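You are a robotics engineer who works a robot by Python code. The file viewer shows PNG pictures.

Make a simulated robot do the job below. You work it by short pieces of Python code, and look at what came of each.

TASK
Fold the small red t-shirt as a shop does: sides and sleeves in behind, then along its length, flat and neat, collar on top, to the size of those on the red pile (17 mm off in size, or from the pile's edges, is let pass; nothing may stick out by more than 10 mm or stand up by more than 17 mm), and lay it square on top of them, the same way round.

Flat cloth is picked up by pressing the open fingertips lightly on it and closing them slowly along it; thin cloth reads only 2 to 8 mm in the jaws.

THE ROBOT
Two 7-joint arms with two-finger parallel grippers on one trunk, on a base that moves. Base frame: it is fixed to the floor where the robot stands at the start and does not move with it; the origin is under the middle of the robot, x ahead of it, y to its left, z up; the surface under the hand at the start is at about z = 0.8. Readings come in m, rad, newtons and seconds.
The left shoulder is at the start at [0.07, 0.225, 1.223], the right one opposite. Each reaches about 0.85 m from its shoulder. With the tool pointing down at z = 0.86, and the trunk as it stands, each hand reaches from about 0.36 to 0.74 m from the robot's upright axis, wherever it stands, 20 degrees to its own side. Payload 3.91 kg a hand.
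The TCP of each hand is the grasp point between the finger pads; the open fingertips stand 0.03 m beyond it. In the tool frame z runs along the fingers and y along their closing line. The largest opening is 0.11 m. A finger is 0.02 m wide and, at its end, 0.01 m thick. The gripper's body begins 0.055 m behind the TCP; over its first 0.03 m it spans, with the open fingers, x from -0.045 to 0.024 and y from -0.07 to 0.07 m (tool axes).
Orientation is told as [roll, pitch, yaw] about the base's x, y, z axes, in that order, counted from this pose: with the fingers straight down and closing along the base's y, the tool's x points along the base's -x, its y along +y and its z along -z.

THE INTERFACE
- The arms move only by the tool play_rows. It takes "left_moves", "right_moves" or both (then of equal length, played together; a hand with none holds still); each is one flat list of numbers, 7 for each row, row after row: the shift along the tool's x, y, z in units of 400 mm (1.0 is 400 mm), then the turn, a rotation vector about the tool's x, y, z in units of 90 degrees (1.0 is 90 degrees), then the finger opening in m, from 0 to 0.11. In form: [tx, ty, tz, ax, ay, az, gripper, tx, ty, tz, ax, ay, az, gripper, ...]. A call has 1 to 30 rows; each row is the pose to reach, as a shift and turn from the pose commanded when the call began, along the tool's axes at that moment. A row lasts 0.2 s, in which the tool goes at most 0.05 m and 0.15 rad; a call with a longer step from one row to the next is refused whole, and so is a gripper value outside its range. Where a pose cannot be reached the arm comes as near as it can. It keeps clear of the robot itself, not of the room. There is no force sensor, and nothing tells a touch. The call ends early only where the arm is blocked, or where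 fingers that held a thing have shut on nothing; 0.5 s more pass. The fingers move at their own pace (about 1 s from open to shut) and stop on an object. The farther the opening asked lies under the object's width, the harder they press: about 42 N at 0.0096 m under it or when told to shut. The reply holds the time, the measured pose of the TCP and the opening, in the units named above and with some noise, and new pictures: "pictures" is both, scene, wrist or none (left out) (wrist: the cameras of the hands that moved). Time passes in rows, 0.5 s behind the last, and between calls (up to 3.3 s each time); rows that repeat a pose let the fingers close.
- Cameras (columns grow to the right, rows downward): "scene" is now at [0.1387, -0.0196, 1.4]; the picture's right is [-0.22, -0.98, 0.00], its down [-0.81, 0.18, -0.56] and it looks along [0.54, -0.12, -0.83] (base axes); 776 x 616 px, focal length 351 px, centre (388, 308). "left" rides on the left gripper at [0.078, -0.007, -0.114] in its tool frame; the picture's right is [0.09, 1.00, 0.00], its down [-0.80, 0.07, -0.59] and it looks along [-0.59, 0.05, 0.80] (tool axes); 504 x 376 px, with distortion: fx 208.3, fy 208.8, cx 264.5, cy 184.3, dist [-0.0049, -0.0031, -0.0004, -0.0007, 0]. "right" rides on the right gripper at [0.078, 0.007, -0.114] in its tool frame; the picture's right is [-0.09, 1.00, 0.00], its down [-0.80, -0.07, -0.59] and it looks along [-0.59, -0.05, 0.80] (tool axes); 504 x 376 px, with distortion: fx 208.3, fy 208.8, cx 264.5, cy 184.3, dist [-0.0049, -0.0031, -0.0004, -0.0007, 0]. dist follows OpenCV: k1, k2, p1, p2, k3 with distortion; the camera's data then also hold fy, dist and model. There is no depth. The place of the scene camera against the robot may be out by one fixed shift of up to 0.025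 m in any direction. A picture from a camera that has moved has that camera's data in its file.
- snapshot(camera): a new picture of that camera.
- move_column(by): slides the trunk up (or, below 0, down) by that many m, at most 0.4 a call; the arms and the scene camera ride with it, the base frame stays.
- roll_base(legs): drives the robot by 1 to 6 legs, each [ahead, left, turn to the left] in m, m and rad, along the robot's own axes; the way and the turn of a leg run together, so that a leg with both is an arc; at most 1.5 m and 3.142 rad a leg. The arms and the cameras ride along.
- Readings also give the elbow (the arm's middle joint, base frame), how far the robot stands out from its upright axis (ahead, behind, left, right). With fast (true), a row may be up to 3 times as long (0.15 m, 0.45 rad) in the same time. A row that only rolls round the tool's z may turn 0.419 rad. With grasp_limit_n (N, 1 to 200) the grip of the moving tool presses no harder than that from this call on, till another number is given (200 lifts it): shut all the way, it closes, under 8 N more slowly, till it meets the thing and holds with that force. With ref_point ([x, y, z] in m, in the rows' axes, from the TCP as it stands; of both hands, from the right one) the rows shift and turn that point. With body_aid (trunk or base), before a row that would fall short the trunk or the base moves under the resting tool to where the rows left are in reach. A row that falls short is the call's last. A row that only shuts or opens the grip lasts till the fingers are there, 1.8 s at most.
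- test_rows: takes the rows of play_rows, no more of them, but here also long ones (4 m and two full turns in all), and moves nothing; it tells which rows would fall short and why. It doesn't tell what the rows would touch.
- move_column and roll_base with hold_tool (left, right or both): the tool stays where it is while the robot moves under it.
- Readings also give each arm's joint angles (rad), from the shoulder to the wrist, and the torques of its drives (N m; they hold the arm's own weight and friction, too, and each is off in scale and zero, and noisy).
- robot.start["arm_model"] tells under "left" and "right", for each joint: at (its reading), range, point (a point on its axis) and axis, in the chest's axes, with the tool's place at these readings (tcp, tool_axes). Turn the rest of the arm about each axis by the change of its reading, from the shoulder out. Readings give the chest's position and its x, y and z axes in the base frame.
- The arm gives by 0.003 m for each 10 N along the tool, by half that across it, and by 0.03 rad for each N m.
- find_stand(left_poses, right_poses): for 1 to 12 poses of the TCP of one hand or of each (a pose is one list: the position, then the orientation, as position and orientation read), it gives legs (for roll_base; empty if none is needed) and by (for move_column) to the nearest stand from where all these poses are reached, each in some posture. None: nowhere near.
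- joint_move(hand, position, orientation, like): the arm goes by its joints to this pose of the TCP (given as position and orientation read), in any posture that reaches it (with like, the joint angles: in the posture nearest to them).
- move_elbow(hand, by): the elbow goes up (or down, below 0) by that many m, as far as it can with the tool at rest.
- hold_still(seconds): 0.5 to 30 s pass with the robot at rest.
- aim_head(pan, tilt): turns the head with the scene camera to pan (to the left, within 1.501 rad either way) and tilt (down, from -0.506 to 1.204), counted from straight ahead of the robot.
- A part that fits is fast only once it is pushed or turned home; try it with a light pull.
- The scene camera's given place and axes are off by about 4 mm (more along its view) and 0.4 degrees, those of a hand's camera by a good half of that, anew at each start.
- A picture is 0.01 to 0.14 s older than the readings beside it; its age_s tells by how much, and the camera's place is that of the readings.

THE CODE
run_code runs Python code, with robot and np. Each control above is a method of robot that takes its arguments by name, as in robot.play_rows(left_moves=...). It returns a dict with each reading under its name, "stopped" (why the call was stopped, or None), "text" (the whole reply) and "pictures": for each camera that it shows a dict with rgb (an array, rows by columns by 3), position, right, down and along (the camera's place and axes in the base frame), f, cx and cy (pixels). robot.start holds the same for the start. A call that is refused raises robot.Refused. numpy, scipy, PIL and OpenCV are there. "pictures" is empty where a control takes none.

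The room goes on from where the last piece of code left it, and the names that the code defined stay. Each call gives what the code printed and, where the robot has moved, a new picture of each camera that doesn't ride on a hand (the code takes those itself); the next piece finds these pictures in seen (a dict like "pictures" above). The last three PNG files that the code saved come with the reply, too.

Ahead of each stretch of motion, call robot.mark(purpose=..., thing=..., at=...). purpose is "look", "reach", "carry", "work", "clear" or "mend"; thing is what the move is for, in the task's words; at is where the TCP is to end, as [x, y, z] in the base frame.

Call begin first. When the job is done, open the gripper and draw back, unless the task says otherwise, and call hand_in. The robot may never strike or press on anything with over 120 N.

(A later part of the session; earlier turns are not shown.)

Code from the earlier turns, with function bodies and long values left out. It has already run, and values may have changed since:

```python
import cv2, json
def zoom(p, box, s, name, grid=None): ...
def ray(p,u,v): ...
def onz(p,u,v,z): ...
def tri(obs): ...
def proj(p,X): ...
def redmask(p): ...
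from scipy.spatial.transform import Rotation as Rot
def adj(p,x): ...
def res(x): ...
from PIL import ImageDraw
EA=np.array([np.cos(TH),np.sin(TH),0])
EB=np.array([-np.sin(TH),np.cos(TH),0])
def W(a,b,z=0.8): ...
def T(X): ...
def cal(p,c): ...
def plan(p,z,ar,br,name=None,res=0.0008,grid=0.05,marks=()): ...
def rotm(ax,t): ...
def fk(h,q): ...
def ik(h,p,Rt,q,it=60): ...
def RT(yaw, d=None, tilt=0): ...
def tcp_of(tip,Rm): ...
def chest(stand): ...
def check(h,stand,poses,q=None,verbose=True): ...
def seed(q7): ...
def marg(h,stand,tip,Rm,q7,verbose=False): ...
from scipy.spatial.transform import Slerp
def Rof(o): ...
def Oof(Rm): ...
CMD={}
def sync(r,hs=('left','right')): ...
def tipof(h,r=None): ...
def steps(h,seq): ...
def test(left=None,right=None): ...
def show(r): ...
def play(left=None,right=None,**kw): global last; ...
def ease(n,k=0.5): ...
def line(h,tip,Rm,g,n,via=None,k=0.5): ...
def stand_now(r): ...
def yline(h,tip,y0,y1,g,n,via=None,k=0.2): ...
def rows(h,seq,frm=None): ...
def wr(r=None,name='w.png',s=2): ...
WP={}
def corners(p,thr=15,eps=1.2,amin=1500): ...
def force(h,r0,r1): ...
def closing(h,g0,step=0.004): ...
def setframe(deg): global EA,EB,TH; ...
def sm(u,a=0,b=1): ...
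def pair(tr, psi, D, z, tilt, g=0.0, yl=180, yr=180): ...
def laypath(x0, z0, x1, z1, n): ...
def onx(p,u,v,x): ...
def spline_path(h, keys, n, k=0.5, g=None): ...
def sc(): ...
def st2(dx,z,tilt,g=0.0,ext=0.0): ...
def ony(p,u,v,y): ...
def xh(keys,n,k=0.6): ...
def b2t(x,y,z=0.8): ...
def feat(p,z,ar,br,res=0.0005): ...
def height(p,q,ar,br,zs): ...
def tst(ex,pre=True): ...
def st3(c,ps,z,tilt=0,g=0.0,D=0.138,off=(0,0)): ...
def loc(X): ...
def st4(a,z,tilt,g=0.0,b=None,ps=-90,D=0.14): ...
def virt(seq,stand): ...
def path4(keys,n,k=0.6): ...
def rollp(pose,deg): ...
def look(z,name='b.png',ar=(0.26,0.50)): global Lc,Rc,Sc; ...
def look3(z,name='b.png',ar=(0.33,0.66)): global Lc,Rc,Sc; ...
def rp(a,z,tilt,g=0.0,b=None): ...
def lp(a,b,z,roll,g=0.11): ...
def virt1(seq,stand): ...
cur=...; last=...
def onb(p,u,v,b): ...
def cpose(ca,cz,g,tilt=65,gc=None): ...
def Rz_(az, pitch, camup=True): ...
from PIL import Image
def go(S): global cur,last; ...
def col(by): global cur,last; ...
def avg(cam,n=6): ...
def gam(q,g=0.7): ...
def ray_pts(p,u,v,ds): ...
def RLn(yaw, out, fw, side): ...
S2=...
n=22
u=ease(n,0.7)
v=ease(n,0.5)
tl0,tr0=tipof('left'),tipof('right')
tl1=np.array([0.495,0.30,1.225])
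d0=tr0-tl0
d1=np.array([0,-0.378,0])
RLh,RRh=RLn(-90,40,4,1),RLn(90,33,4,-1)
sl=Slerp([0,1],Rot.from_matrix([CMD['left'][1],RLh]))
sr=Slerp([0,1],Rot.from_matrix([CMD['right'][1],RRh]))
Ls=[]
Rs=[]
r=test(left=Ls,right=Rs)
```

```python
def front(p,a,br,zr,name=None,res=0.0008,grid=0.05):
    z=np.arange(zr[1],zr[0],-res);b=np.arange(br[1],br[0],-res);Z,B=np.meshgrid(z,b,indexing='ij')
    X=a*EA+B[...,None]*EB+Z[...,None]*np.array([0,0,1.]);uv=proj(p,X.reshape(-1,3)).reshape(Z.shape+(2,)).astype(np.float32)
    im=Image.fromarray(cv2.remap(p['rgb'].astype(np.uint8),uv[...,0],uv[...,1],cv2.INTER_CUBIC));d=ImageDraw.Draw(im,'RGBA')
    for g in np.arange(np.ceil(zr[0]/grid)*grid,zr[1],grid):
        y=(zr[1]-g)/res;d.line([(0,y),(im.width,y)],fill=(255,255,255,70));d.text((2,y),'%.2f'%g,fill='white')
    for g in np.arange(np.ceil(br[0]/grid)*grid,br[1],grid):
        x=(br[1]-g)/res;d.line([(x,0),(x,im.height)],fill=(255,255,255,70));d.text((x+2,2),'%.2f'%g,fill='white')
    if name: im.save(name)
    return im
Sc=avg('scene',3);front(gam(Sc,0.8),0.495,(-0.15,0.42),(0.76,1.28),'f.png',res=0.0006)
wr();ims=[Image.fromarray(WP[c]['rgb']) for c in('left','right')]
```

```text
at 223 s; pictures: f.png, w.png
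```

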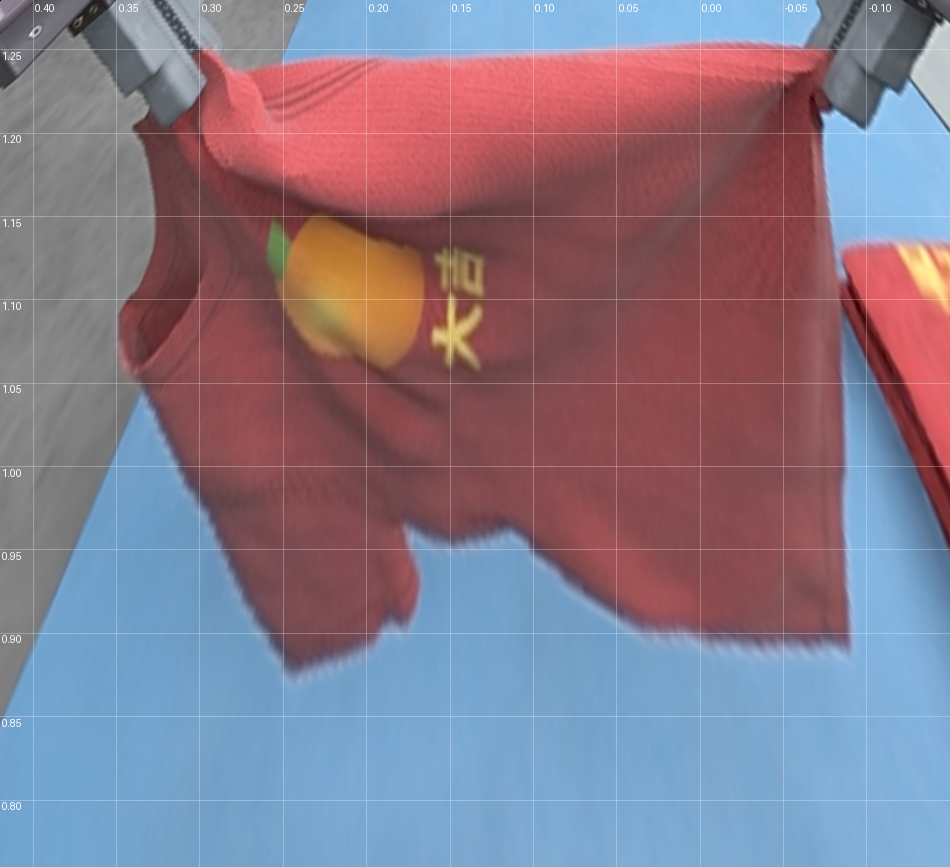

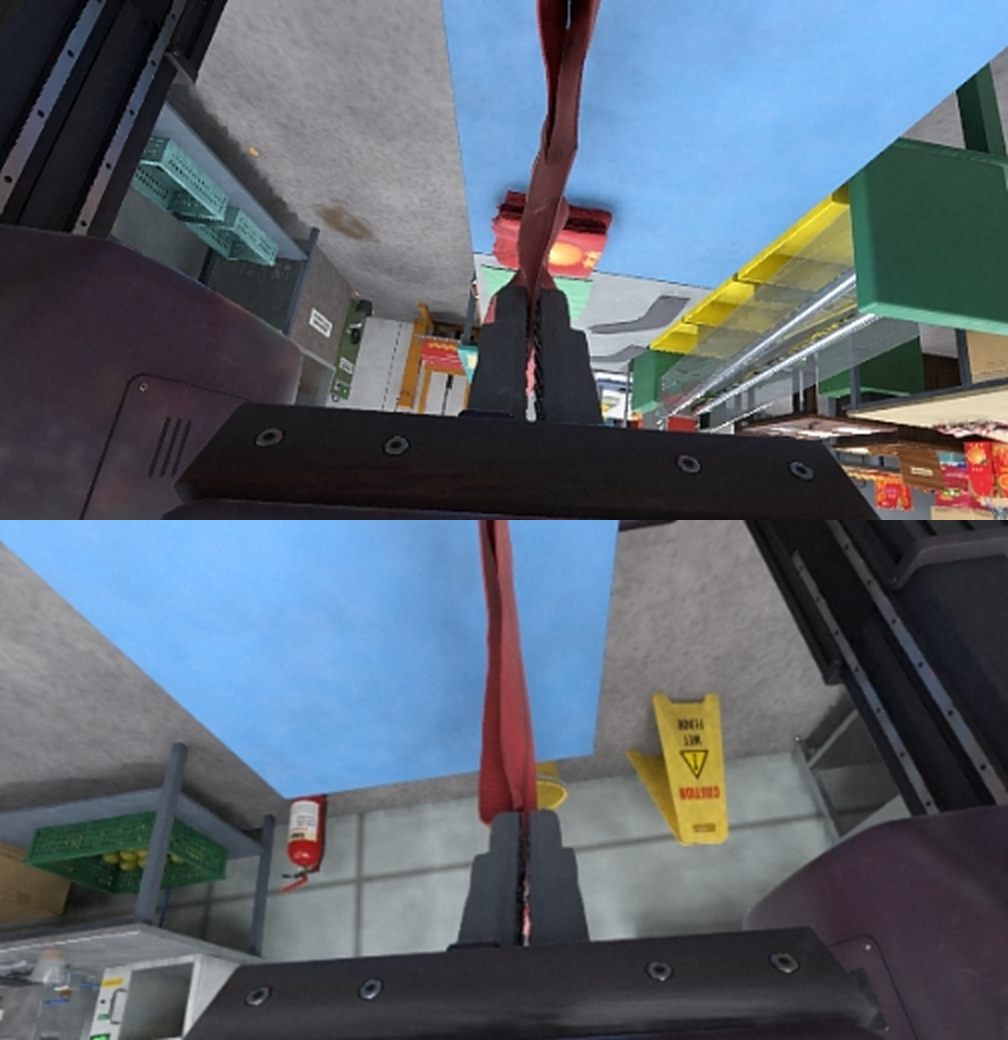

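```python
K=[(0.495,1.225),(0.515,1.175),(0.56,1.13),(0.635,1.085),(0.735,1.0),(0.82,0.905),(0.865,0.83)]
P=xh(K,20,k=0.6);Ls=[];Rs=[]
for a,z in P:
    w=(a-0.495)/0.37;fw=4-34*sm(w,0.25,1.0)
    Ls.append((np.array([a,0.30+0.002*w,z]),RLn(-90,40-25*sm(w),fw,1),0.0));Rs.append((np.array([a,-0.078-0.002*w,z]),RLn(90,33-23*sm(w),fw,-1),0.0))
robot.mark(purpose='mend',thing='small red t-shirt',at=[float(v) for v in tcp_of(W(*Rs[-1][0]),Rs[-1][1])])
r=test(left=Ls,right=Rs)
if 'every row' in r['text']:
    play(left=Ls,right=Rs);Sc=avg('scene',2)
    plan(gam(Sc,0.8),0.803,(0.35,0.95),(-0.25,0.45),'b.png',res=0.0007)
```

```text
{'left': (20, (np.float64(0.0352), 0.098)), 'right': (20, (np.float64(0.0353), 0.096))}
every row is in reach
t 228.3 stopped None chest [0.1925, 0.0689, 1.3727]
left tip [0.8642 0.3029 0.8309] cmd [0.865 0.302 0.83 ] rot err [0.    0.003 0.002] gap 0.0032 
   q [1.18, 0.239, -2.152, 0.567, -0.262, 0.216, 0.634] tau [18.08, 2.07, 4.94, -4.26, 0.72, -0.39, 0.01]
right tip [ 0.8661 -0.0806  0.8303] cmd [ 0.865 -0.08   0.83 ] rot err [0.003 0.    0.003] gap 0.0024 
   q [1.189, 0.323, -2.107, 0.616, -0.318, 0.145, 0.571] tau [15.13, 2.71, 2.69, -1.45, 0.95, -0.44, -0.03]
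at 228 s; pictures: scene, b.png
```

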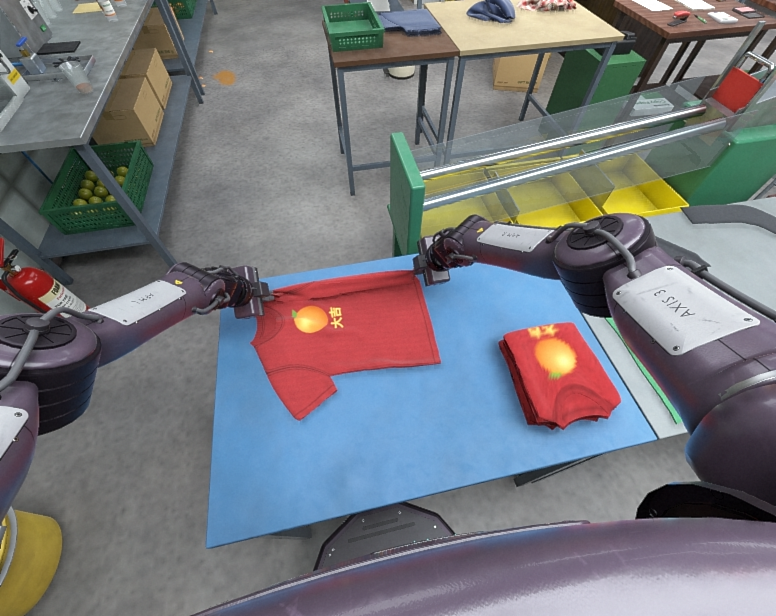

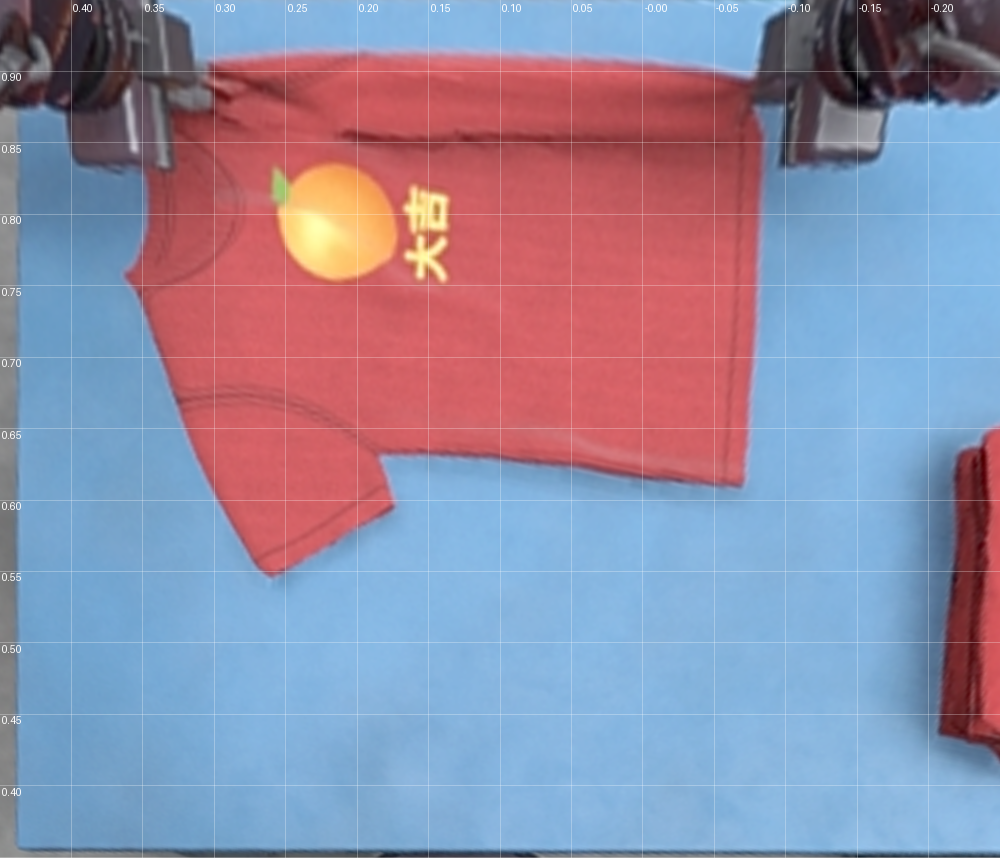

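```python
dl=-4.8
PLs=np.array([0.722,0.320]);PRs=np.array([0.688,-0.0615])
Ls=[];Rs=[]
for h,S_,P_,yaw in(('left',Ls,PLs,-90),('right',Rs,PRs,90)):
    t=tipof(h);R_=CMD[h][1];z_=T(R_[:,2])
    S_+=[(t-0.002*z_,R_,0.03),(t-0.005*z_,R_,0.03),(t-0.011*z_,R_,0.03)]
    S_+=spline_path(h,[(t-0.011*z_,R_,0.03),(t-0.05*z_+[0,0,0.012],R_,0.04),(np.r_[P_+[0.04,0],0.895],RT(yaw+dl,180,12),0.05),(np.r_[P_,0.875],RT(yaw+dl),0.05)],12,k=0.4)[1:]
robot.mark(purpose='reach',thing='small red t-shirt',at=[float(v) for v in W(*PRs,0.829)])
r=test(left=Ls,right=Rs)
if 'every row' in r['text']:
    play(left=Ls,right=Rs);Sc=avg('scene',3);Lc=avg('left',3);Rc=avg('right',3)
    plan(gam(Sc,0.8),0.803,(0.5,0.95),(-0.15,0.42),'b.png',res=0.0006)
    plan(gam(Lc,0.8),0.803,(0.56,0.86),(0.15,0.42),'l.png',res=0.0003,grid=0.02,marks=[[PLs+[-.025,0],PLs+[.025,0]],[PLs+[0,-.01],PLs+[0,.01]]])
    plan(gam(Rc,0.8),0.803,(0.56,0.86),(-0.14,0.13),'r.png',res=0.0003,grid=0.02,marks=[[PRs+[-.025,0],PRs+[.025,0]],[PRs+[0,-.01],PRs+[0,.01]]])
```

```text
{'left': (14, (np.float64(0.0253), 0.084)), 'right': (14, (np.float64(0.0304), 0.071))}
every row is in reach
t 232.3 stopped None chest [0.1922, 0.0689, 1.3737]
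left tip [0.7223 0.3206 0.8756] cmd [0.722 0.32  0.875] rot err [ 0.001 -0.006 -0.004] gap 0.0503 
   q [1.454, 0.318, -2.176, 1.026, -0.949, 0.206, 0.717] tau [17.1, 0.34, 7.26, -1.68, 0.05, -0.15, 0.04]
right tip [ 0.6885 -0.0625  0.8755] cmd [ 0.688  -0.0615  0.875 ] rot err [-0.002  0.001 -0.   ] gap 0.0503 
   q [1.442, 0.473, -2.091, 1.23, -0.984, 0.068, 0.904] tau [13.52, 0.04, 4.63, 0.05, 0.04, -0.06, -0.04]
at 232 s; pictures: scene, b.png, l.png, r.png
```

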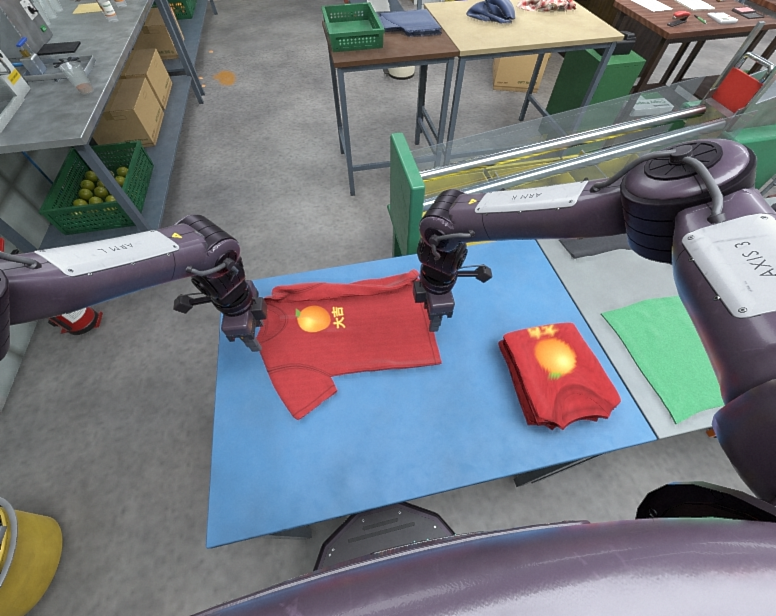

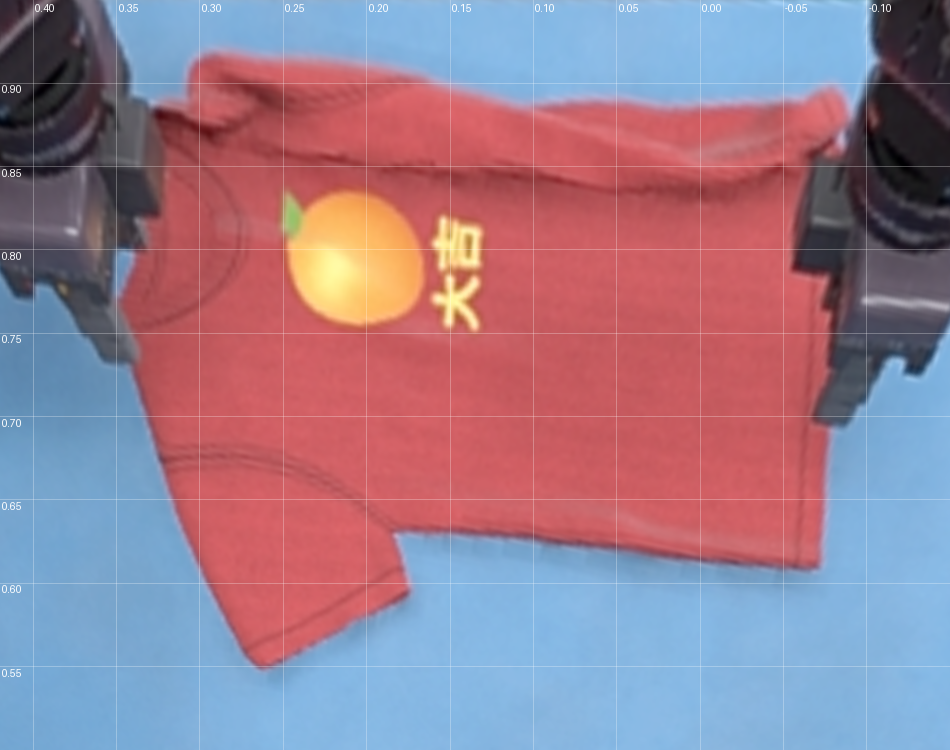

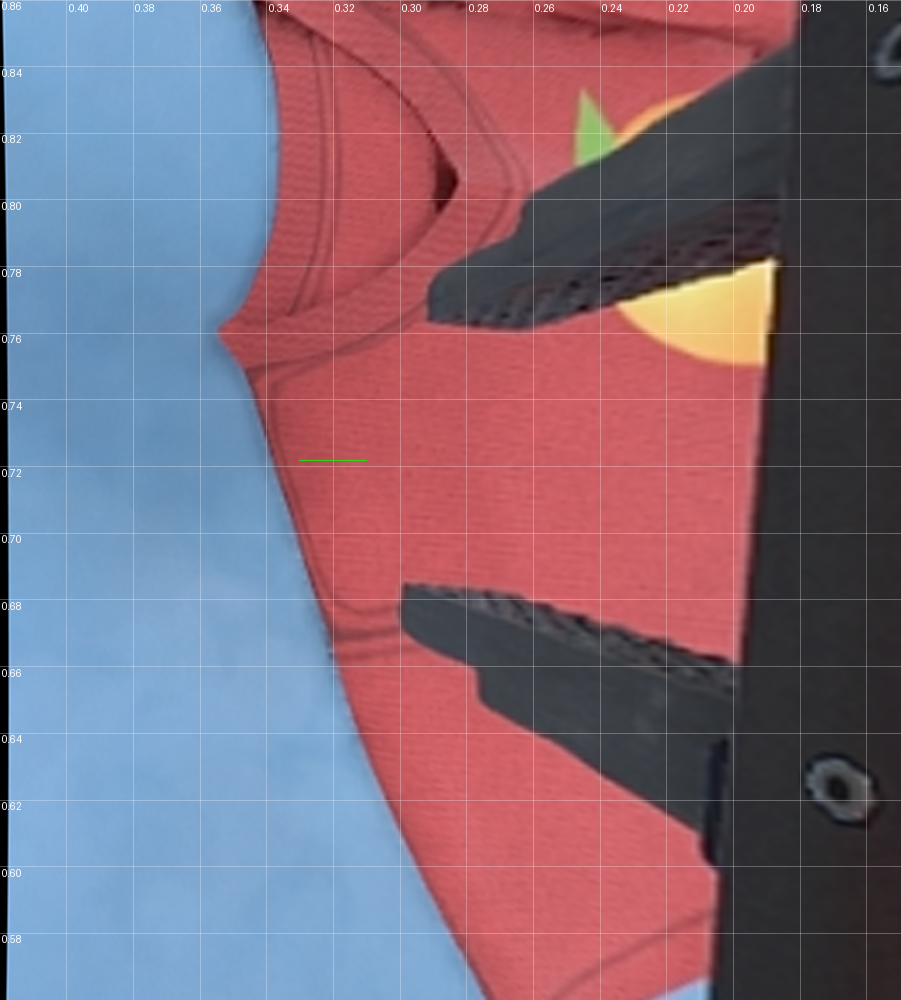

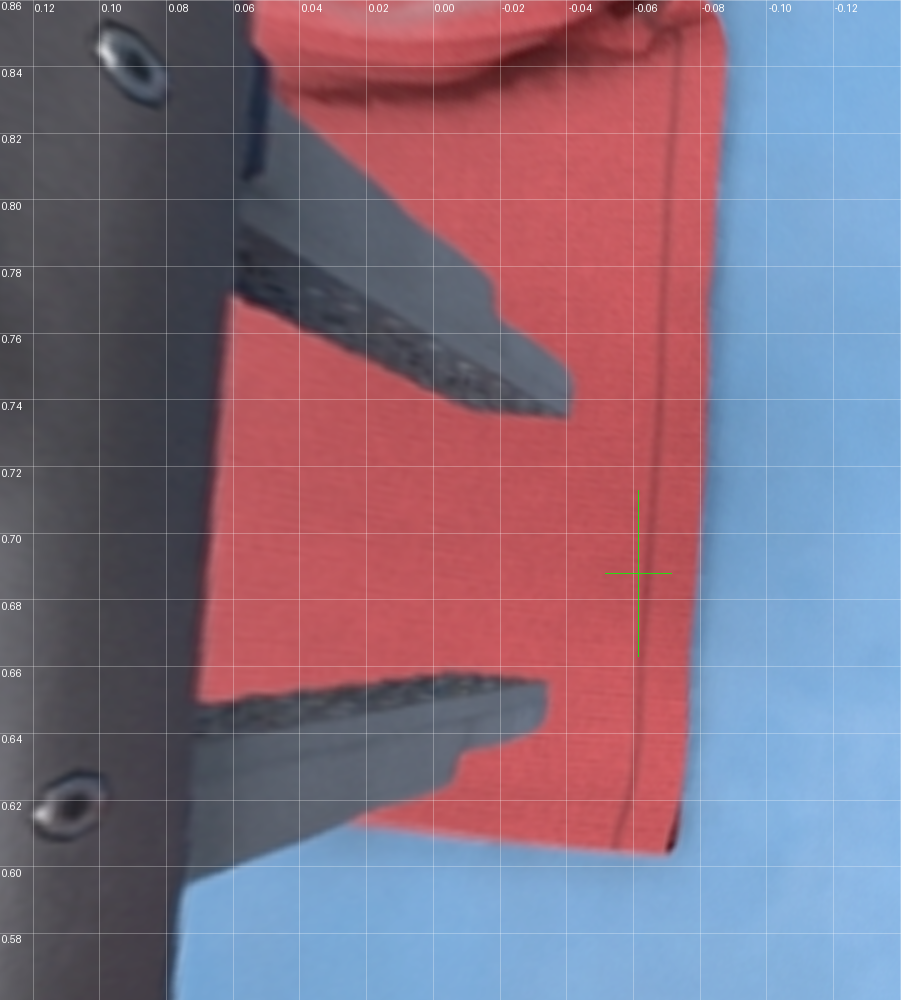

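```python
ql=np.array(last['left_joint angles']);qr=np.array(last['right_joint angles'])
print('step1')
K=[(0.86,1.19,-20),(0.86,1.19,-30),(0.7,1.02,-30),(0.49,0.811,-30),(0.46,0.811,-30)]
check('left',cur,[(str(k),np.array([k[0],0.31,k[1]]),RLn(-90,0,k[2],1)) for k in K],ql.copy())
check('right',cur,[(str(k),np.array([k[0],-0.07,k[1]]),RLn(90,0,k[2],-1)) for k in K],qr.copy())
print('step3')
def v3(c,th,z,D,out=15,fw=0,g=0.0):
    # th: direction (deg) of the strip's axis from collar to hem; hands lean outward by out, and toward th by fw
    e=np.array([np.cos(np.radians(th+90)),np.sin(np.radians(th+90))]);c=np.array(c,float)
    F=Rot.from_rotvec((EA*e[0]+EB*e[1])*np.radians(fw)).as_matrix()
    return (np.r_[c+e*D/2,z],F@RT(th-90,th+90,out+1e-9),g),(np.r_[c-e*D/2,z],F@RT(th+90,th-90,out+1e-9),g)
for th in(-90,-80):
  for ch in(1.374,1.25):
    S2=(cur[0],cur[1],cur[2],ch);print(th,ch)
    ps=[v3((0.57,0.12),t,z,0.08) for t,z in[(th,0.80),(th,1.07),(-45,1.07),(0,1.07)]]
    check('left',S2,[('',)+q[0][:2] for q in ps],ql.copy());check('right',S2,[('',)+q[1][:2] for q in ps],qr.copy())
```

```text
step1
l (0.86, 1.19, -20) err 0.000 0.00 q [ 1.91  0.3  -1.99  0.94 -1.22  0.24  0.68] marg 0.25 j5 elb [0.5  0.43 1.47]
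l (0.86, 1.19, -30) err 0.000 0.00 q [ 1.86  0.48 -1.84  1.22 -1.15 -0.07  0.75] marg 0.31 j5 elb [0.49 0.48 1.45]
l (0.7, 1.02, -30) err 0.000 0.00 q [ 1.41  0.83 -1.69  1.87 -1.05 -0.6   0.9 ] marg 0.41 j5 elb [0.43 0.57 1.34]
l (0.49, 0.811, -30) err 0.000 0.00 q [ 0.47  0.96 -1.71  1.94  0.29 -0.97 -0.16] marg 0.58 j4 elb [0.3  0.59 1.21]
l (0.46, 0.811, -30) err 0.000 0.00 q [ 0.23  0.96 -1.56  1.97  0.49 -0.94 -0.42] marg 0.54 j4 elb [0.26 0.6  1.19]
r (0.86, 1.19, -20) err 0.000 0.00 q [ 1.92  0.38 -1.99  0.97 -1.22  0.23  0.64] marg 0.24 j5 elb [ 0.49 -0.18  1.46]
r (0.86, 1.19, -30) err 0.000 0.00 q [ 1.86  0.56 -1.83  1.25 -1.15 -0.07  0.7 ] marg 0.32 j5 elb [ 0.48 -0.23  1.45]
r (0.7, 1.02, -30) err 0.000 0.00 q [ 1.38  0.94 -1.66  1.89 -1.02 -0.59  0.81] marg 0.45 j5 elb [ 0.41 -0.32  1.34]
r (0.49, 0.811, -30) err 0.000 0.00 q [ 0.43  1.04 -1.66  1.95  0.28 -0.89 -0.17] marg 0.56 j4 elb [ 0.29 -0.34  1.22]
r (0.46, 0.811, -30) err 0.000 0.00 q [ 0.2   1.05 -1.53  1.98  0.44 -0.88 -0.37] marg 0.53 j4 elb [ 0.26 -0.34  1.21]
step3
-90 1.374
l  err 0.000 0.00 q [ 1.12 -0.35 -2.41  0.39 -1.04  0.61 -0.59] marg 0.05 j2 elb [0.47 0.25 1.24]
l  err 0.000 0.00 q [ 1.88 -0.02 -2.11  1.31 -1.19  0.69 -0.27] marg 0.28 j5 elb [0.51 0.34 1.46]
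l  err 0.000 0.00 q [ 1.81  0.33 -1.96  1.62 -1.12  0.45  0.53] marg 0.34 j5 elb [0.5  0.44 1.44]
l  err 0.000 0.00 q [ 1.75  0.55 -1.85  1.94 -1.09  0.12  1.4 ] marg 0.38 j5 elb [0.48 0.5  1.42]
r  err 0.000 0.00 q [ 0.46  0.38 -1.25  1.55 -0.79 -1.13  2.  ] marg 0.67 j5 elb [ 0.36 -0.18  1.12]
r  err 0.006 0.03 q [ 0.14  0.11 -0.76  2.2   0.   -2.01  0.77] marg 0.00 j6 elb [ 0.28 -0.11  1.08]
r  err 0.000 0.00 q [-0.04 -0.06 -0.46  2.25  0.04 -1.99 -0.37] marg 0.01 j6 elb [ 0.23 -0.06  1.08]
r  err 0.025 0.14 q [ 0.08 -0.28 -0.22  2.07  0.   -2.01 -1.33] marg 0.00 j6 elb [ 0.26 -0.    1.09]
-90 1.25
l  err 0.000 0.00 q [ 1.46 -0.08 -2.06  1.   -1.22  0.4  -0.47] marg 0.24 j5 elb [0.52 0.32 1.21]
l  err 0.000 0.00 q [ 2.21 -0.04 -2.17  1.36 -1.18  1.01 -0.26] marg 0.29 j5 elb [0.47 0.33 1.42]
l  err 0.000 0.00 q [ 2.15  0.32 -2.    1.65 -1.13  0.75  0.6 ] marg 0.34 j5 elb [0.47 0.44 1.4 ]
l  err 0.000 0.00 q [ 2.12  0.55 -1.86  1.98 -1.11  0.46  1.52] marg 0.36 j5 elb [0.45 0.5  1.39]
r  err 0.001 0.00 q [ 1.03  0.34 -1.57  1.81 -1.47 -0.8   3.  ] marg 0.00 j5 elb [ 0.47 -0.17  1.1 ]
r  err 0.014 0.38 q [ 1.99  0.34 -1.57  2.12 -1.47  0.16  3.  ] marg 0.00 j5 elb [ 0.49 -0.17  1.37]
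r  err 0.000 0.00 q [ 2.18  0.6  -1.81  2.23 -1.17  0.27  2.47] marg 0.28 j4 elb [ 0.44 -0.24  1.4 ]
r  err 0.000 0.00 q [ 2.14  0.65 -1.88  2.03 -1.13  0.47  1.46] marg 0.34 j5 elb [ 0.44 -0.26  1.38]
-80 1.374
l  err 0.000 0.00 q [ 1.11 -0.25 -2.11  0.42 -1.13  0.38 -0.59] marg 0.15 j2 elb [0.47 0.27 1.24]
l  err 0.000 0.00 q [ 1.87  0.06 -2.08  1.37 -1.17  0.65 -0.1 ] marg 0.29 j5 elb [0.51 0.36 1.45]
l  err 0.000 0.00 q [ 1.81  0.33 -1.96  1.62 -1.12  0.45  0.53] marg 0.34 j5 elb [0.5  0.44 1.44]
l  err 0.000 0.00 q [ 1.75  0.55 -1.85  1.94 -1.09  0.12  1.4 ] marg 0.38 j5 elb [0.48 0.5  1.42]
r  err 0.000 0.00 q [ 0.57  0.44 -1.38  1.57 -0.81 -1.    1.97] marg 0.65 j5 elb [ 0.38 -0.2   1.14]
r  err 0.006 0.13 q [ 1.58  0.38 -1.65  2.12 -1.47 -0.29  3.  ] marg 0.00 j5 elb [ 0.51 -0.18  1.38]
r  err 0.000 0.00 q [ 1.77  0.59 -1.85  2.19 -1.16 -0.15  2.36] marg 0.31 j5 elb [ 0.48 -0.24  1.42]
r  err 0.000 0.00 q [ 1.75  0.66 -1.85  1.99 -1.1   0.12  1.34] marg 0.36 j5 elb [ 0.47 -0.26  1.41]
-80 1.25
l  err 0.000 0.00 q [ 1.46  0.   -2.02  1.07 -1.2   0.36 -0.3 ] marg 0.27 j5 elb [0.52 0.34 1.21]
l  err 0.000 0.00 q [ 2.19  0.04 -2.14  1.41 -1.17  0.96 -0.08] marg 0.30 j5 elb [0.47 0.36 1.42]
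l  err 0.000 0.00 q [ 2.15  0.32 -2.    1.65 -1.13  0.75  0.6 ] marg 0.34 j5 elb [0.47 0.44 1.4 ]
l  err 0.000 0.00 q [ 2.12  0.55 -1.86  1.98 -1.11  0.46  1.52] marg 0.36 j5 elb [0.45 0.5  1.39]
r  err 0.000 0.00 q [ 1.1   0.4  -1.65  1.87 -1.34 -0.74  2.79] marg 0.13 j5 elb [ 0.48 -0.19  1.12]
r  err 0.006 0.19 q [ 1.98  0.4  -1.57  2.17 -1.47  0.15  3.  ] marg 0.00 j5 elb [ 0.48 -0.19  1.37]
r  err 0.000 0.00 q [ 2.18  0.6  -1.81  2.23 -1.17  0.27  2.47] marg 0.28 j4 elb [ 0.44 -0.24  1.4 ]
r  err 0.000 0.00 q [ 2.14  0.65 -1.88  2.03 -1.13  0.47  1.46] marg 0.34 j5 elb [ 0.44 -0.26  1.38]
at 232 s; pictures: none, as the robot has not moved
```

```python
for th in(-70,-65):
  for ch in(1.374,1.30):
    S2=(cur[0],cur[1],cur[2],ch);print(th,ch)
    ps=[v3((0.59,0.12),t,z,0.08) for t,z in[(th,0.80),(th,0.92),(th,1.06),(-30,1.07)]]
    check('left',S2,[('',)+q[0][:2] for q in ps],ql.copy());check('right',S2,[('',)+q[1][:2] for q in ps],qr.copy())
def side(c,th,z,D,fw,g=0.0):
    # pair on a line through c along th (left hand at the collar end); lean fw toward th+90
    x=np.array([np.cos(np.radians(th)),np.sin(np.radians(th))]);c=np.array(c,float)
    return (np.r_[c-x*D/2,z],RT(th,th+90,fw+1e-9),g),(np.r_[c+x*D/2,z],RT(th+180,th+90,fw+1e-9),g)
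th=-67;nn=np.array([np.cos(np.radians(th+90)),np.sin(np.radians(th+90))]);C0=np.array([0.515,0.075])
ps=[side(C0+nn*d,th,z,0.383,fw) for d,z,fw in[(0.36,1.19,-20),(0.36,1.19,-30),(0.2,1.0,-30),(0,0.811,-30),(0.16,0.8,0),(-0.04,0.95,0),(0.16,0.82,30)]]
for q in ps: print(q[0][0].round(3),q[1][0].round(3))
check('left',cur,[('',)+q[0][:2] for q in ps],ql.copy());check('right',cur,[('',)+q[1][:2] for q in ps],qr.copy())
```

```text
-70 1.374
l  err 0.000 0.00 q [ 1.12 -0.25 -2.2   0.4  -1.06  0.49 -0.4 ] marg 0.16 j2 elb [0.47 0.27 1.24]
l  err 0.000 0.00 q [ 1.43  0.03 -1.99  1.02 -1.19  0.36 -0.2 ] marg 0.28 j5 elb [0.52 0.35 1.32]
l  err 0.000 0.00 q [ 1.82  0.1  -2.07  1.32 -1.17  0.62  0.01] marg 0.29 j5 elb [0.51 0.37 1.44]
l  err 0.000 0.00 q [ 1.78  0.4  -1.92  1.64 -1.11  0.37  0.76] marg 0.35 j5 elb [0.5  0.46 1.43]
r  err 0.000 0.00 q [ 0.7   0.46 -1.49  1.54 -0.81 -0.85  1.86] marg 0.66 j5 elb [ 0.4  -0.2   1.16]
r  err 0.000 0.00 q [ 1.09  0.48 -1.63  1.84 -1.23 -0.69  2.46] marg 0.24 j5 elb [ 0.47 -0.21  1.25]
r  err 0.000 0.00 q [ 1.68  0.44 -1.78  2.1  -1.31 -0.25  2.87] marg 0.13 j7 elb [ 0.5 -0.2  1.4]
r  err 0.000 0.00 q [ 1.74  0.64 -1.84  2.08 -1.12 -0.05  1.95] marg 0.35 j5 elb [ 0.47 -0.25  1.41]
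-70 1.3
l  err 0.000 0.00 q [ 1.3  -0.03 -1.96  0.83 -1.19  0.3  -0.31] marg 0.28 j5 elb [0.51 0.33 1.21]
l  err 0.000 0.00 q [ 1.64  0.08 -2.04  1.21 -1.18  0.48 -0.07] marg 0.29 j5 elb [0.52 0.37 1.31]
l  err 0.000 0.00 q [ 2.01  0.09 -2.1   1.37 -1.17  0.79  0.05] marg 0.30 j5 elb [0.5  0.37 1.42]
l  err 0.000 0.00 q [ 1.99  0.4  -1.95  1.69 -1.12  0.55  0.82] marg 0.35 j5 elb [0.48 0.46 1.41]
r  err 0.000 0.00 q [ 0.85  0.49 -1.47  1.73 -1.13 -0.83  2.19] marg 0.34 j5 elb [ 0.43 -0.21  1.12]
r  err 0.000 0.00 q [ 1.45  0.45 -1.78  2.   -1.27 -0.45  2.74] marg 0.20 j5 elb [ 0.5  -0.2   1.26]
r  err 0.000 0.00 q [ 1.9   0.45 -1.73  2.15 -1.34 -0.01  2.93] marg 0.07 j7 elb [ 0.49 -0.2   1.39]
r  err 0.000 0.00 q [ 2.    0.64 -1.86  2.12 -1.13  0.17  2.04] marg 0.34 j5 elb [ 0.45 -0.25  1.4 ]
-65 1.374
l  err 0.000 0.00 q [ 1.1  -0.18 -2.02  0.44 -1.11  0.34 -0.41] marg 0.22 j2 elb [0.48 0.29 1.24]
l  err 0.000 0.00 q [ 1.42  0.07 -1.97  1.06 -1.17  0.33 -0.11] marg 0.29 j5 elb [0.52 0.36 1.32]
l  err 0.000 0.00 q [ 1.81  0.14 -2.05  1.36 -1.16  0.59  0.1 ] marg 0.30 j5 elb [0.51 0.38 1.44]
l  err 0.000 0.00 q [ 1.78  0.4  -1.92  1.64 -1.11  0.37  0.76] marg 0.35 j5 elb [0.5  0.46 1.43]
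r  err 0.000 0.00 q [ 0.74  0.48 -1.52  1.55 -0.79 -0.79  1.79] marg 0.67 j5 elb [ 0.41 -0.21  1.17]
r  err 0.000 0.00 q [ 1.09  0.51 -1.62  1.85 -1.19 -0.67  2.34] marg 0.27 j5 elb [ 0.46 -0.22  1.25]
r  err 0.000 0.00 q [ 1.71  0.47 -1.82  2.11 -1.25 -0.22  2.76] marg 0.22 j5 elb [ 0.5  -0.21  1.41]
r  err 0.000 0.00 q [ 1.74  0.64 -1.84  2.08 -1.12 -0.05  1.95] marg 0.35 j5 elb [ 0.47 -0.25  1.41]
-65 1.3
l  err 0.000 0.00 q [ 1.3   0.02 -1.94  0.89 -1.17  0.27 -0.22] marg 0.29 j5 elb [0.51 0.35 1.21]
l  err 0.000 0.00 q [ 1.63  0.12 -2.02  1.25 -1.17  0.46  0.02] marg 0.30 j5 elb [0.52 0.38 1.31]
l  err 0.000 0.00 q [ 2.01  0.13 -2.08  1.41 -1.16  0.76  0.14] marg 0.30 j5 elb [0.5  0.38 1.42]
l  err 0.000 0.00 q [ 1.99  0.4  -1.95  1.69 -1.12  0.55  0.82] marg 0.35 j5 elb [0.48 0.46 1.41]
r  err 0.000 0.00 q [ 0.89  0.51 -1.52  1.74 -1.08 -0.78  2.1 ] marg 0.39 j5 elb [ 0.44 -0.22  1.13]
r  err 0.000 0.00 q [ 1.46  0.48 -1.8   2.01 -1.23 -0.43  2.62] marg 0.24 j5 elb [ 0.5  -0.21  1.27]
r  err 0.000 0.00 q [ 1.95  0.48 -1.79  2.17 -1.26  0.01  2.83] marg 0.17 j7 elb [ 0.48 -0.21  1.4 ]
r  err 0.000 0.00 q [ 2.    0.64 -1.86  2.12 -1.13  0.17  2.04] marg 0.34 j5 elb [ 0.45 -0.25  1.4 ]
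[0.772 0.392 1.19 ] [0.921 0.039 1.19 ]
[0.772 0.392 1.19 ] [0.921 0.039 1.19 ]
[0.624 0.329 1.   ] [ 0.774 -0.023  1.   ]
[0.44  0.251 0.811] [ 0.59  -0.101  0.811]
[0.587 0.314 0.8  ] [ 0.737 -0.039  0.8  ]
[0.403 0.236 0.95 ] [ 0.553 -0.117  0.95 ]
[0.587 0.314 0.82 ] [ 0.737 -0.039  0.82 ]
l  err 0.000 0.00 q [ 2.11  0.6  -2.11  1.47 -1.27  0.13  1.22] marg 0.19 j5 elb [0.45 0.52 1.5 ]
l  err 0.000 0.00 q [ 2.08  0.68 -2.06  1.64 -1.26 -0.12  1.31] marg 0.20 j5 elb [0.44 0.54 1.49]
l  err 0.000 0.00 q [ 1.63  0.68 -2.04  2.03 -1.25 -0.66  1.75] marg 0.21 j5 elb [0.47 0.53 1.38]
l  err 0.000 0.00 q [ 0.74  0.52 -1.9   1.84 -0.89 -1.39  1.49] marg 0.58 j5 elb [0.4  0.49 1.17]
l  err 0.000 0.00 q [ 0.97  0.61 -1.64  1.37 -1.05 -0.39  1.07] marg 0.41 j5 elb [0.43 0.52 1.23]
l  err 0.000 0.00 q [ 1.47  0.51 -2.05  2.28 -1.21 -0.4   2.11] marg 0.24 j4 elb [0.49 0.49 1.34]
l  err 0.000 0.00 q [ 1.18  0.24 -2.08  0.69 -1.22  0.61  0.88] marg 0.25 j5 elb [0.49 0.42 1.25]
r  err 0.003 0.01 q [ 1.79 -0.14 -2.57  0.31 -0.84  0.95  0.53] marg 0.00 j3 elb [ 0.51 -0.04  1.42]
r  err 0.000 0.00 q [ 1.75  0.17 -1.78  0.66 -1.08  0.18  0.18] marg 0.38 j5 elb [ 0.52 -0.12  1.43]
r  err 0.000 0.00 q [ 1.29  0.78 -1.57  1.54 -0.85 -0.34  0.21] marg 0.61 j5 elb [ 0.44 -0.28  1.31]
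r  err 0.000 0.00 q [ 0.62  1.08 -1.55  1.73 -0.18 -0.44 -0.25] marg 0.79 j4 elb [ 0.32 -0.34  1.25]
r  err 0.000 0.00 q [ 0.92  0.12 -0.82  0.33 -1.   -0.73 -0.66] marg 0.30 j4 elb [ 0.47 -0.11  1.2 ]
r  err 0.000 0.00 q [ 1.44  1.01 -1.87  1.92 -1.21 -0.2   0.49] marg 0.26 j5 elb [ 0.4  -0.33  1.35]
r  err 0.178 0.58 q [ 1.33 -0.13 -2.57  0.46 -0.53  1.27  0.92] marg 0.00 j3 elb [ 0.51 -0.04  1.29]
at 232 s; pictures: none, as the robot has not moved
```

```python
dl=-5.5;lv=np.array([np.cos(np.radians(dl)),np.sin(np.radians(dl))])
PLs=np.array([0.7235,0.314]);PRs=np.array([0.685,-0.0635])
r0=last
Ls=line('left',np.r_[PLs,0.799],RT(-90+dl),0.05,7,via=np.r_[PLs,0.82],k=0.8);Rs=line('right',np.r_[PRs,0.799],RT(90+dl),0.05,7,via=np.r_[PRs,0.82],k=0.8)
robot.mark(purpose='reach',thing='small red t-shirt',at=[float(v) for v in W(*PRs,0.829)])
r1=play(left=Ls,right=Rs)
print(force('left',r0,r1).round(1),force('right',r0,r1).round(1))
wr()
```

```text
t 234.0 stopped None chest [0.1901, 0.0696, 1.374]
left tip [0.7245 0.3142 0.8025] cmd [0.7235 0.314  0.799 ] rot err [ 0.001 -0.006 -0.   ] gap 0.0502 
   q [1.253, 0.152, -2.222, 0.681, -0.855, 0.279, 0.639] tau [14.41, -0.61, 3.83, -1.98, 0.14, 0.1, -0.03]
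right tip [ 0.6858 -0.0646  0.8018] cmd [ 0.685  -0.0635  0.799 ] rot err [-0.003 -0.001  0.003] gap 0.0503 
   q [1.269, 0.365, -2.112, 0.988, -0.871, 0.084, 0.836] tau [11.51, -0.25, 2.96, -0.01, 0.03, 0.18, -0.06]
[0.1 0.4 5.4] [ 0.5 -0.4  4.2]
at 234 s; pictures: scene, w.png
```

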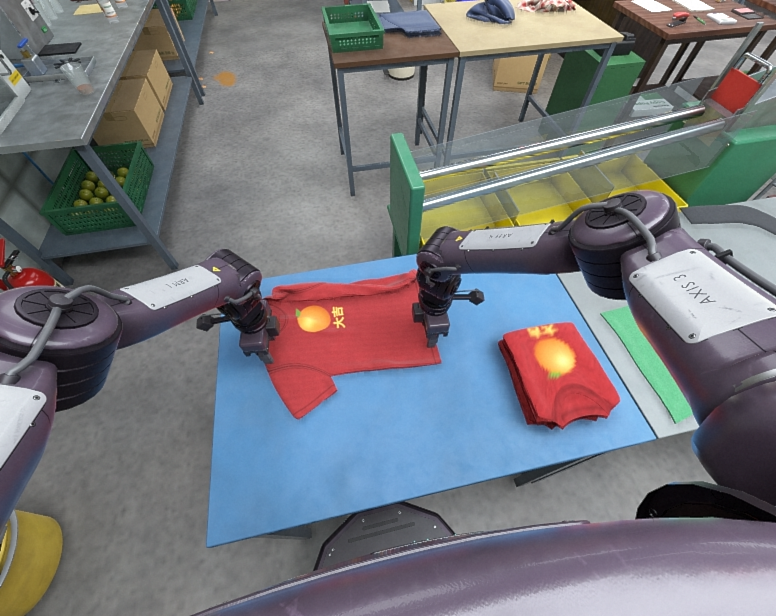

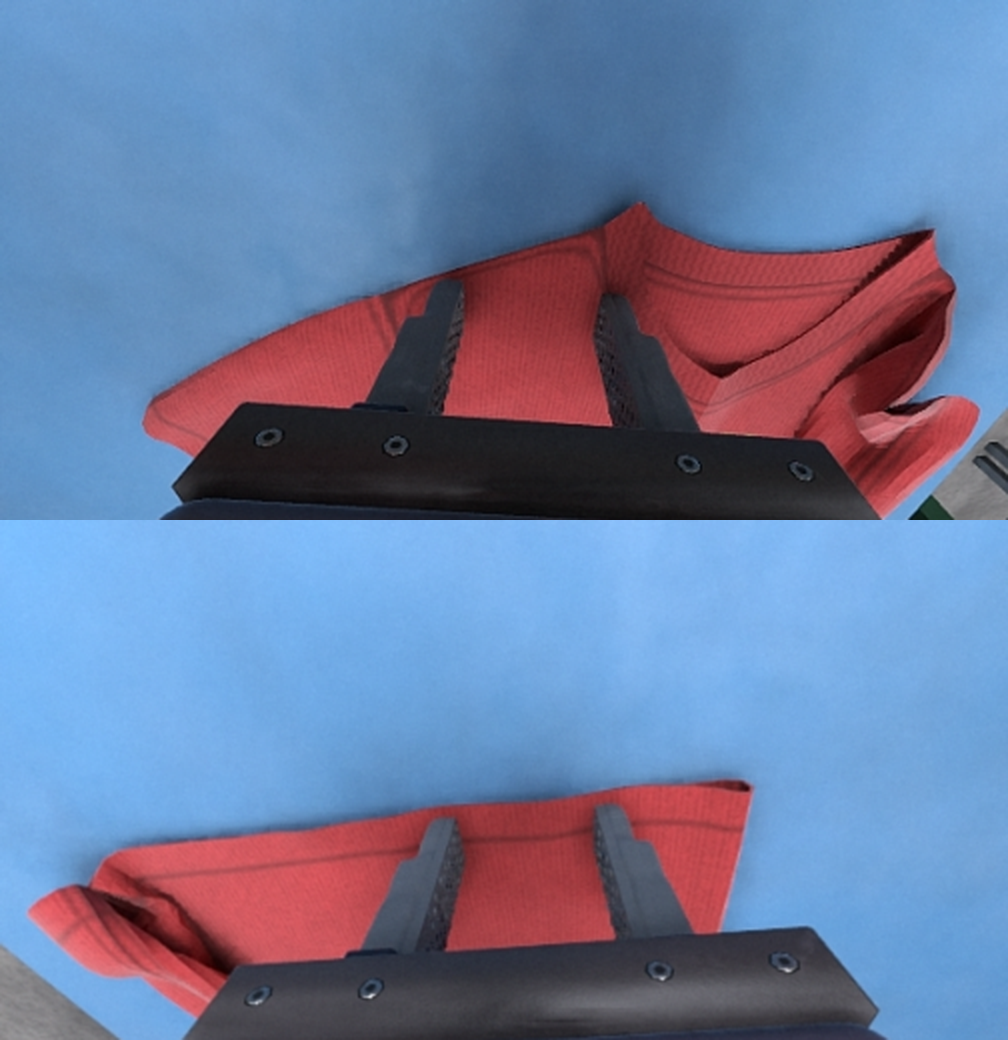

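```python
def closing(h,dirv,g0,n,g1=0.012):
    t=tipof(h);R_=CMD[h][1];out=[]
    for g in np.linspace(g0,g1,n+1)[1:]: out.append((t+np.r_[dirv*(g0-g)/2,0],R_,float(g)))
    t2=t+np.r_[dirv*((g0-g1)/2+0.002),0];t3=t+np.r_[dirv*((g0-g1)/2+0.004),0]
    return out+[(t2,R_,0.0),(t3,R_,0.0),(t3,R_,0.0)]
Ls=closing('left',lv,0.05,10);Rs=closing('right',lv,0.05,10)
robot.mark(purpose='work',thing='small red t-shirt',at=[float(v) for v in W(*(Rs[-1][0]+[0,0,0.03]))])
play(left=Ls,right=Rs);wr()
```

```text
t 236.8 stopped None chest [0.1893, 0.0696, 1.3738]
left tip [0.7485 0.3119 0.8025] cmd [0.7464 0.3118 0.799 ] rot err [-0.002  0.001 -0.   ] gap 0.0043 
   q [1.171, -0.021, -2.356, 0.328, -0.846, 0.508, 0.607] tau [13.77, -0.75, 1.05, -3.85, 0.39, -0.37, 0.02]
right tip [ 0.7081 -0.066   0.8019] cmd [ 0.7079 -0.0657  0.799 ] rot err [ 0.004  0.    -0.002] gap 0.0049 
   q [1.251, 0.291, -2.117, 0.826, -0.883, 0.168, 0.789] tau [12.7, 0.24, 2.57, -0.65, 0.12, -0.2, -0.04]
at 237 s; pictures: scene, w.png
```

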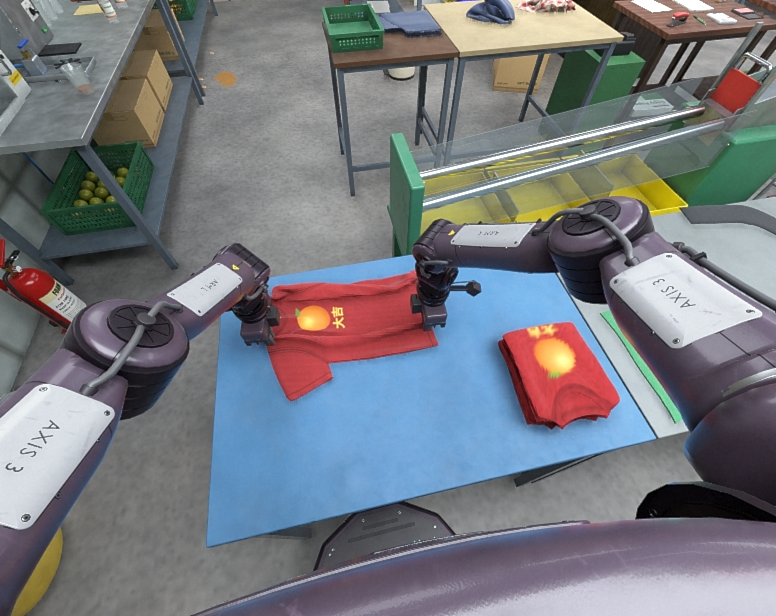

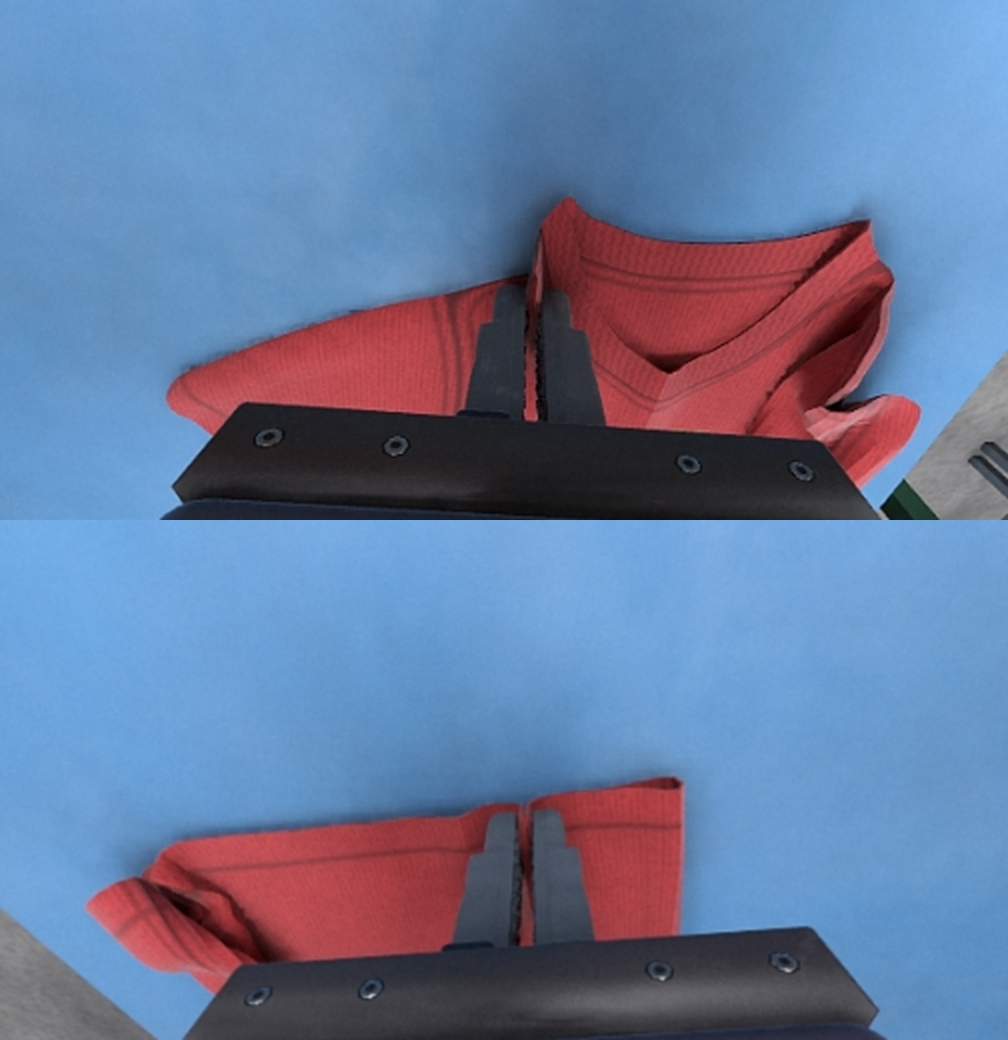

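```python
tl0,tr0=tipof('left'),tipof('right');c0=(tl0+tr0)[:2]/2;d0=(tr0-tl0)[:2];D0=np.linalg.norm(d0);th0=np.degrees(np.arctan2(d0[1],d0[0]));print(c0,D0,th0)
TH1=-87.0;D1=D0+0.005;c1_=np.array([0.855,0.115])
Ls=[];Rs=[]
for u in ease(20,0.8):
    l,r_=side(c0+(c1_-c0)*sm(u,0.15,1.0),th0+(TH1-th0)*sm(u,0.2,1),0.799+(1.195-0.799)*u,D0+0.005*sm(u,0,0.3),-22*sm(u,0.1,1.0))
    Ls.append(l);Rs.append(r_)
robot.mark(purpose='work',thing='small red t-shirt',at=[float(v) for v in tcp_of(W(*Rs[-1][0]),Rs[-1][1])])
r=test(left=Ls,right=Rs)
if 'every row' in r['text']:
    play(left=Ls,right=Rs);wr();Sc=avg('scene',2)
    front(gam(Sc,0.8),0.855,(-0.15,0.42),(0.76,1.28),'f.png',res=0.0006)
```

```text
[0.7271 0.123 ] 0.37945816633721285 -95.82327644478
{'left': (20, (np.float64(0.0305), 0.051)), 'right': (20, (np.float64(0.0341), 0.051))}
every row is in reach
t 241.9 stopped None chest [0.1926, 0.0688, 1.373]
left tip [0.8445 0.3076 1.1964] cmd [0.8449 0.307  1.195 ] rot err [ 0.002 -0.003 -0.004] gap 0.0043 
   q [1.916, 0.393, -1.871, 1.114, -1.278, 0.087, 0.778] tau [17.9, 0.34, 9.73, -3.07, 0.43, -0.45, 0.0]
right tip [ 0.8643 -0.0769  1.1959] cmd [ 0.8651 -0.077   1.195 ] rot err [ 0.002 -0.003 -0.   ] gap 0.0048 
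   q [1.953, 0.445, -1.988, 1.058, -1.185, 0.209, 0.614] tau [15.69, -0.67, 5.1, -1.78, 0.56, -0.35, -0.01]
at 242 s; pictures: scene, w.png, f.png
```

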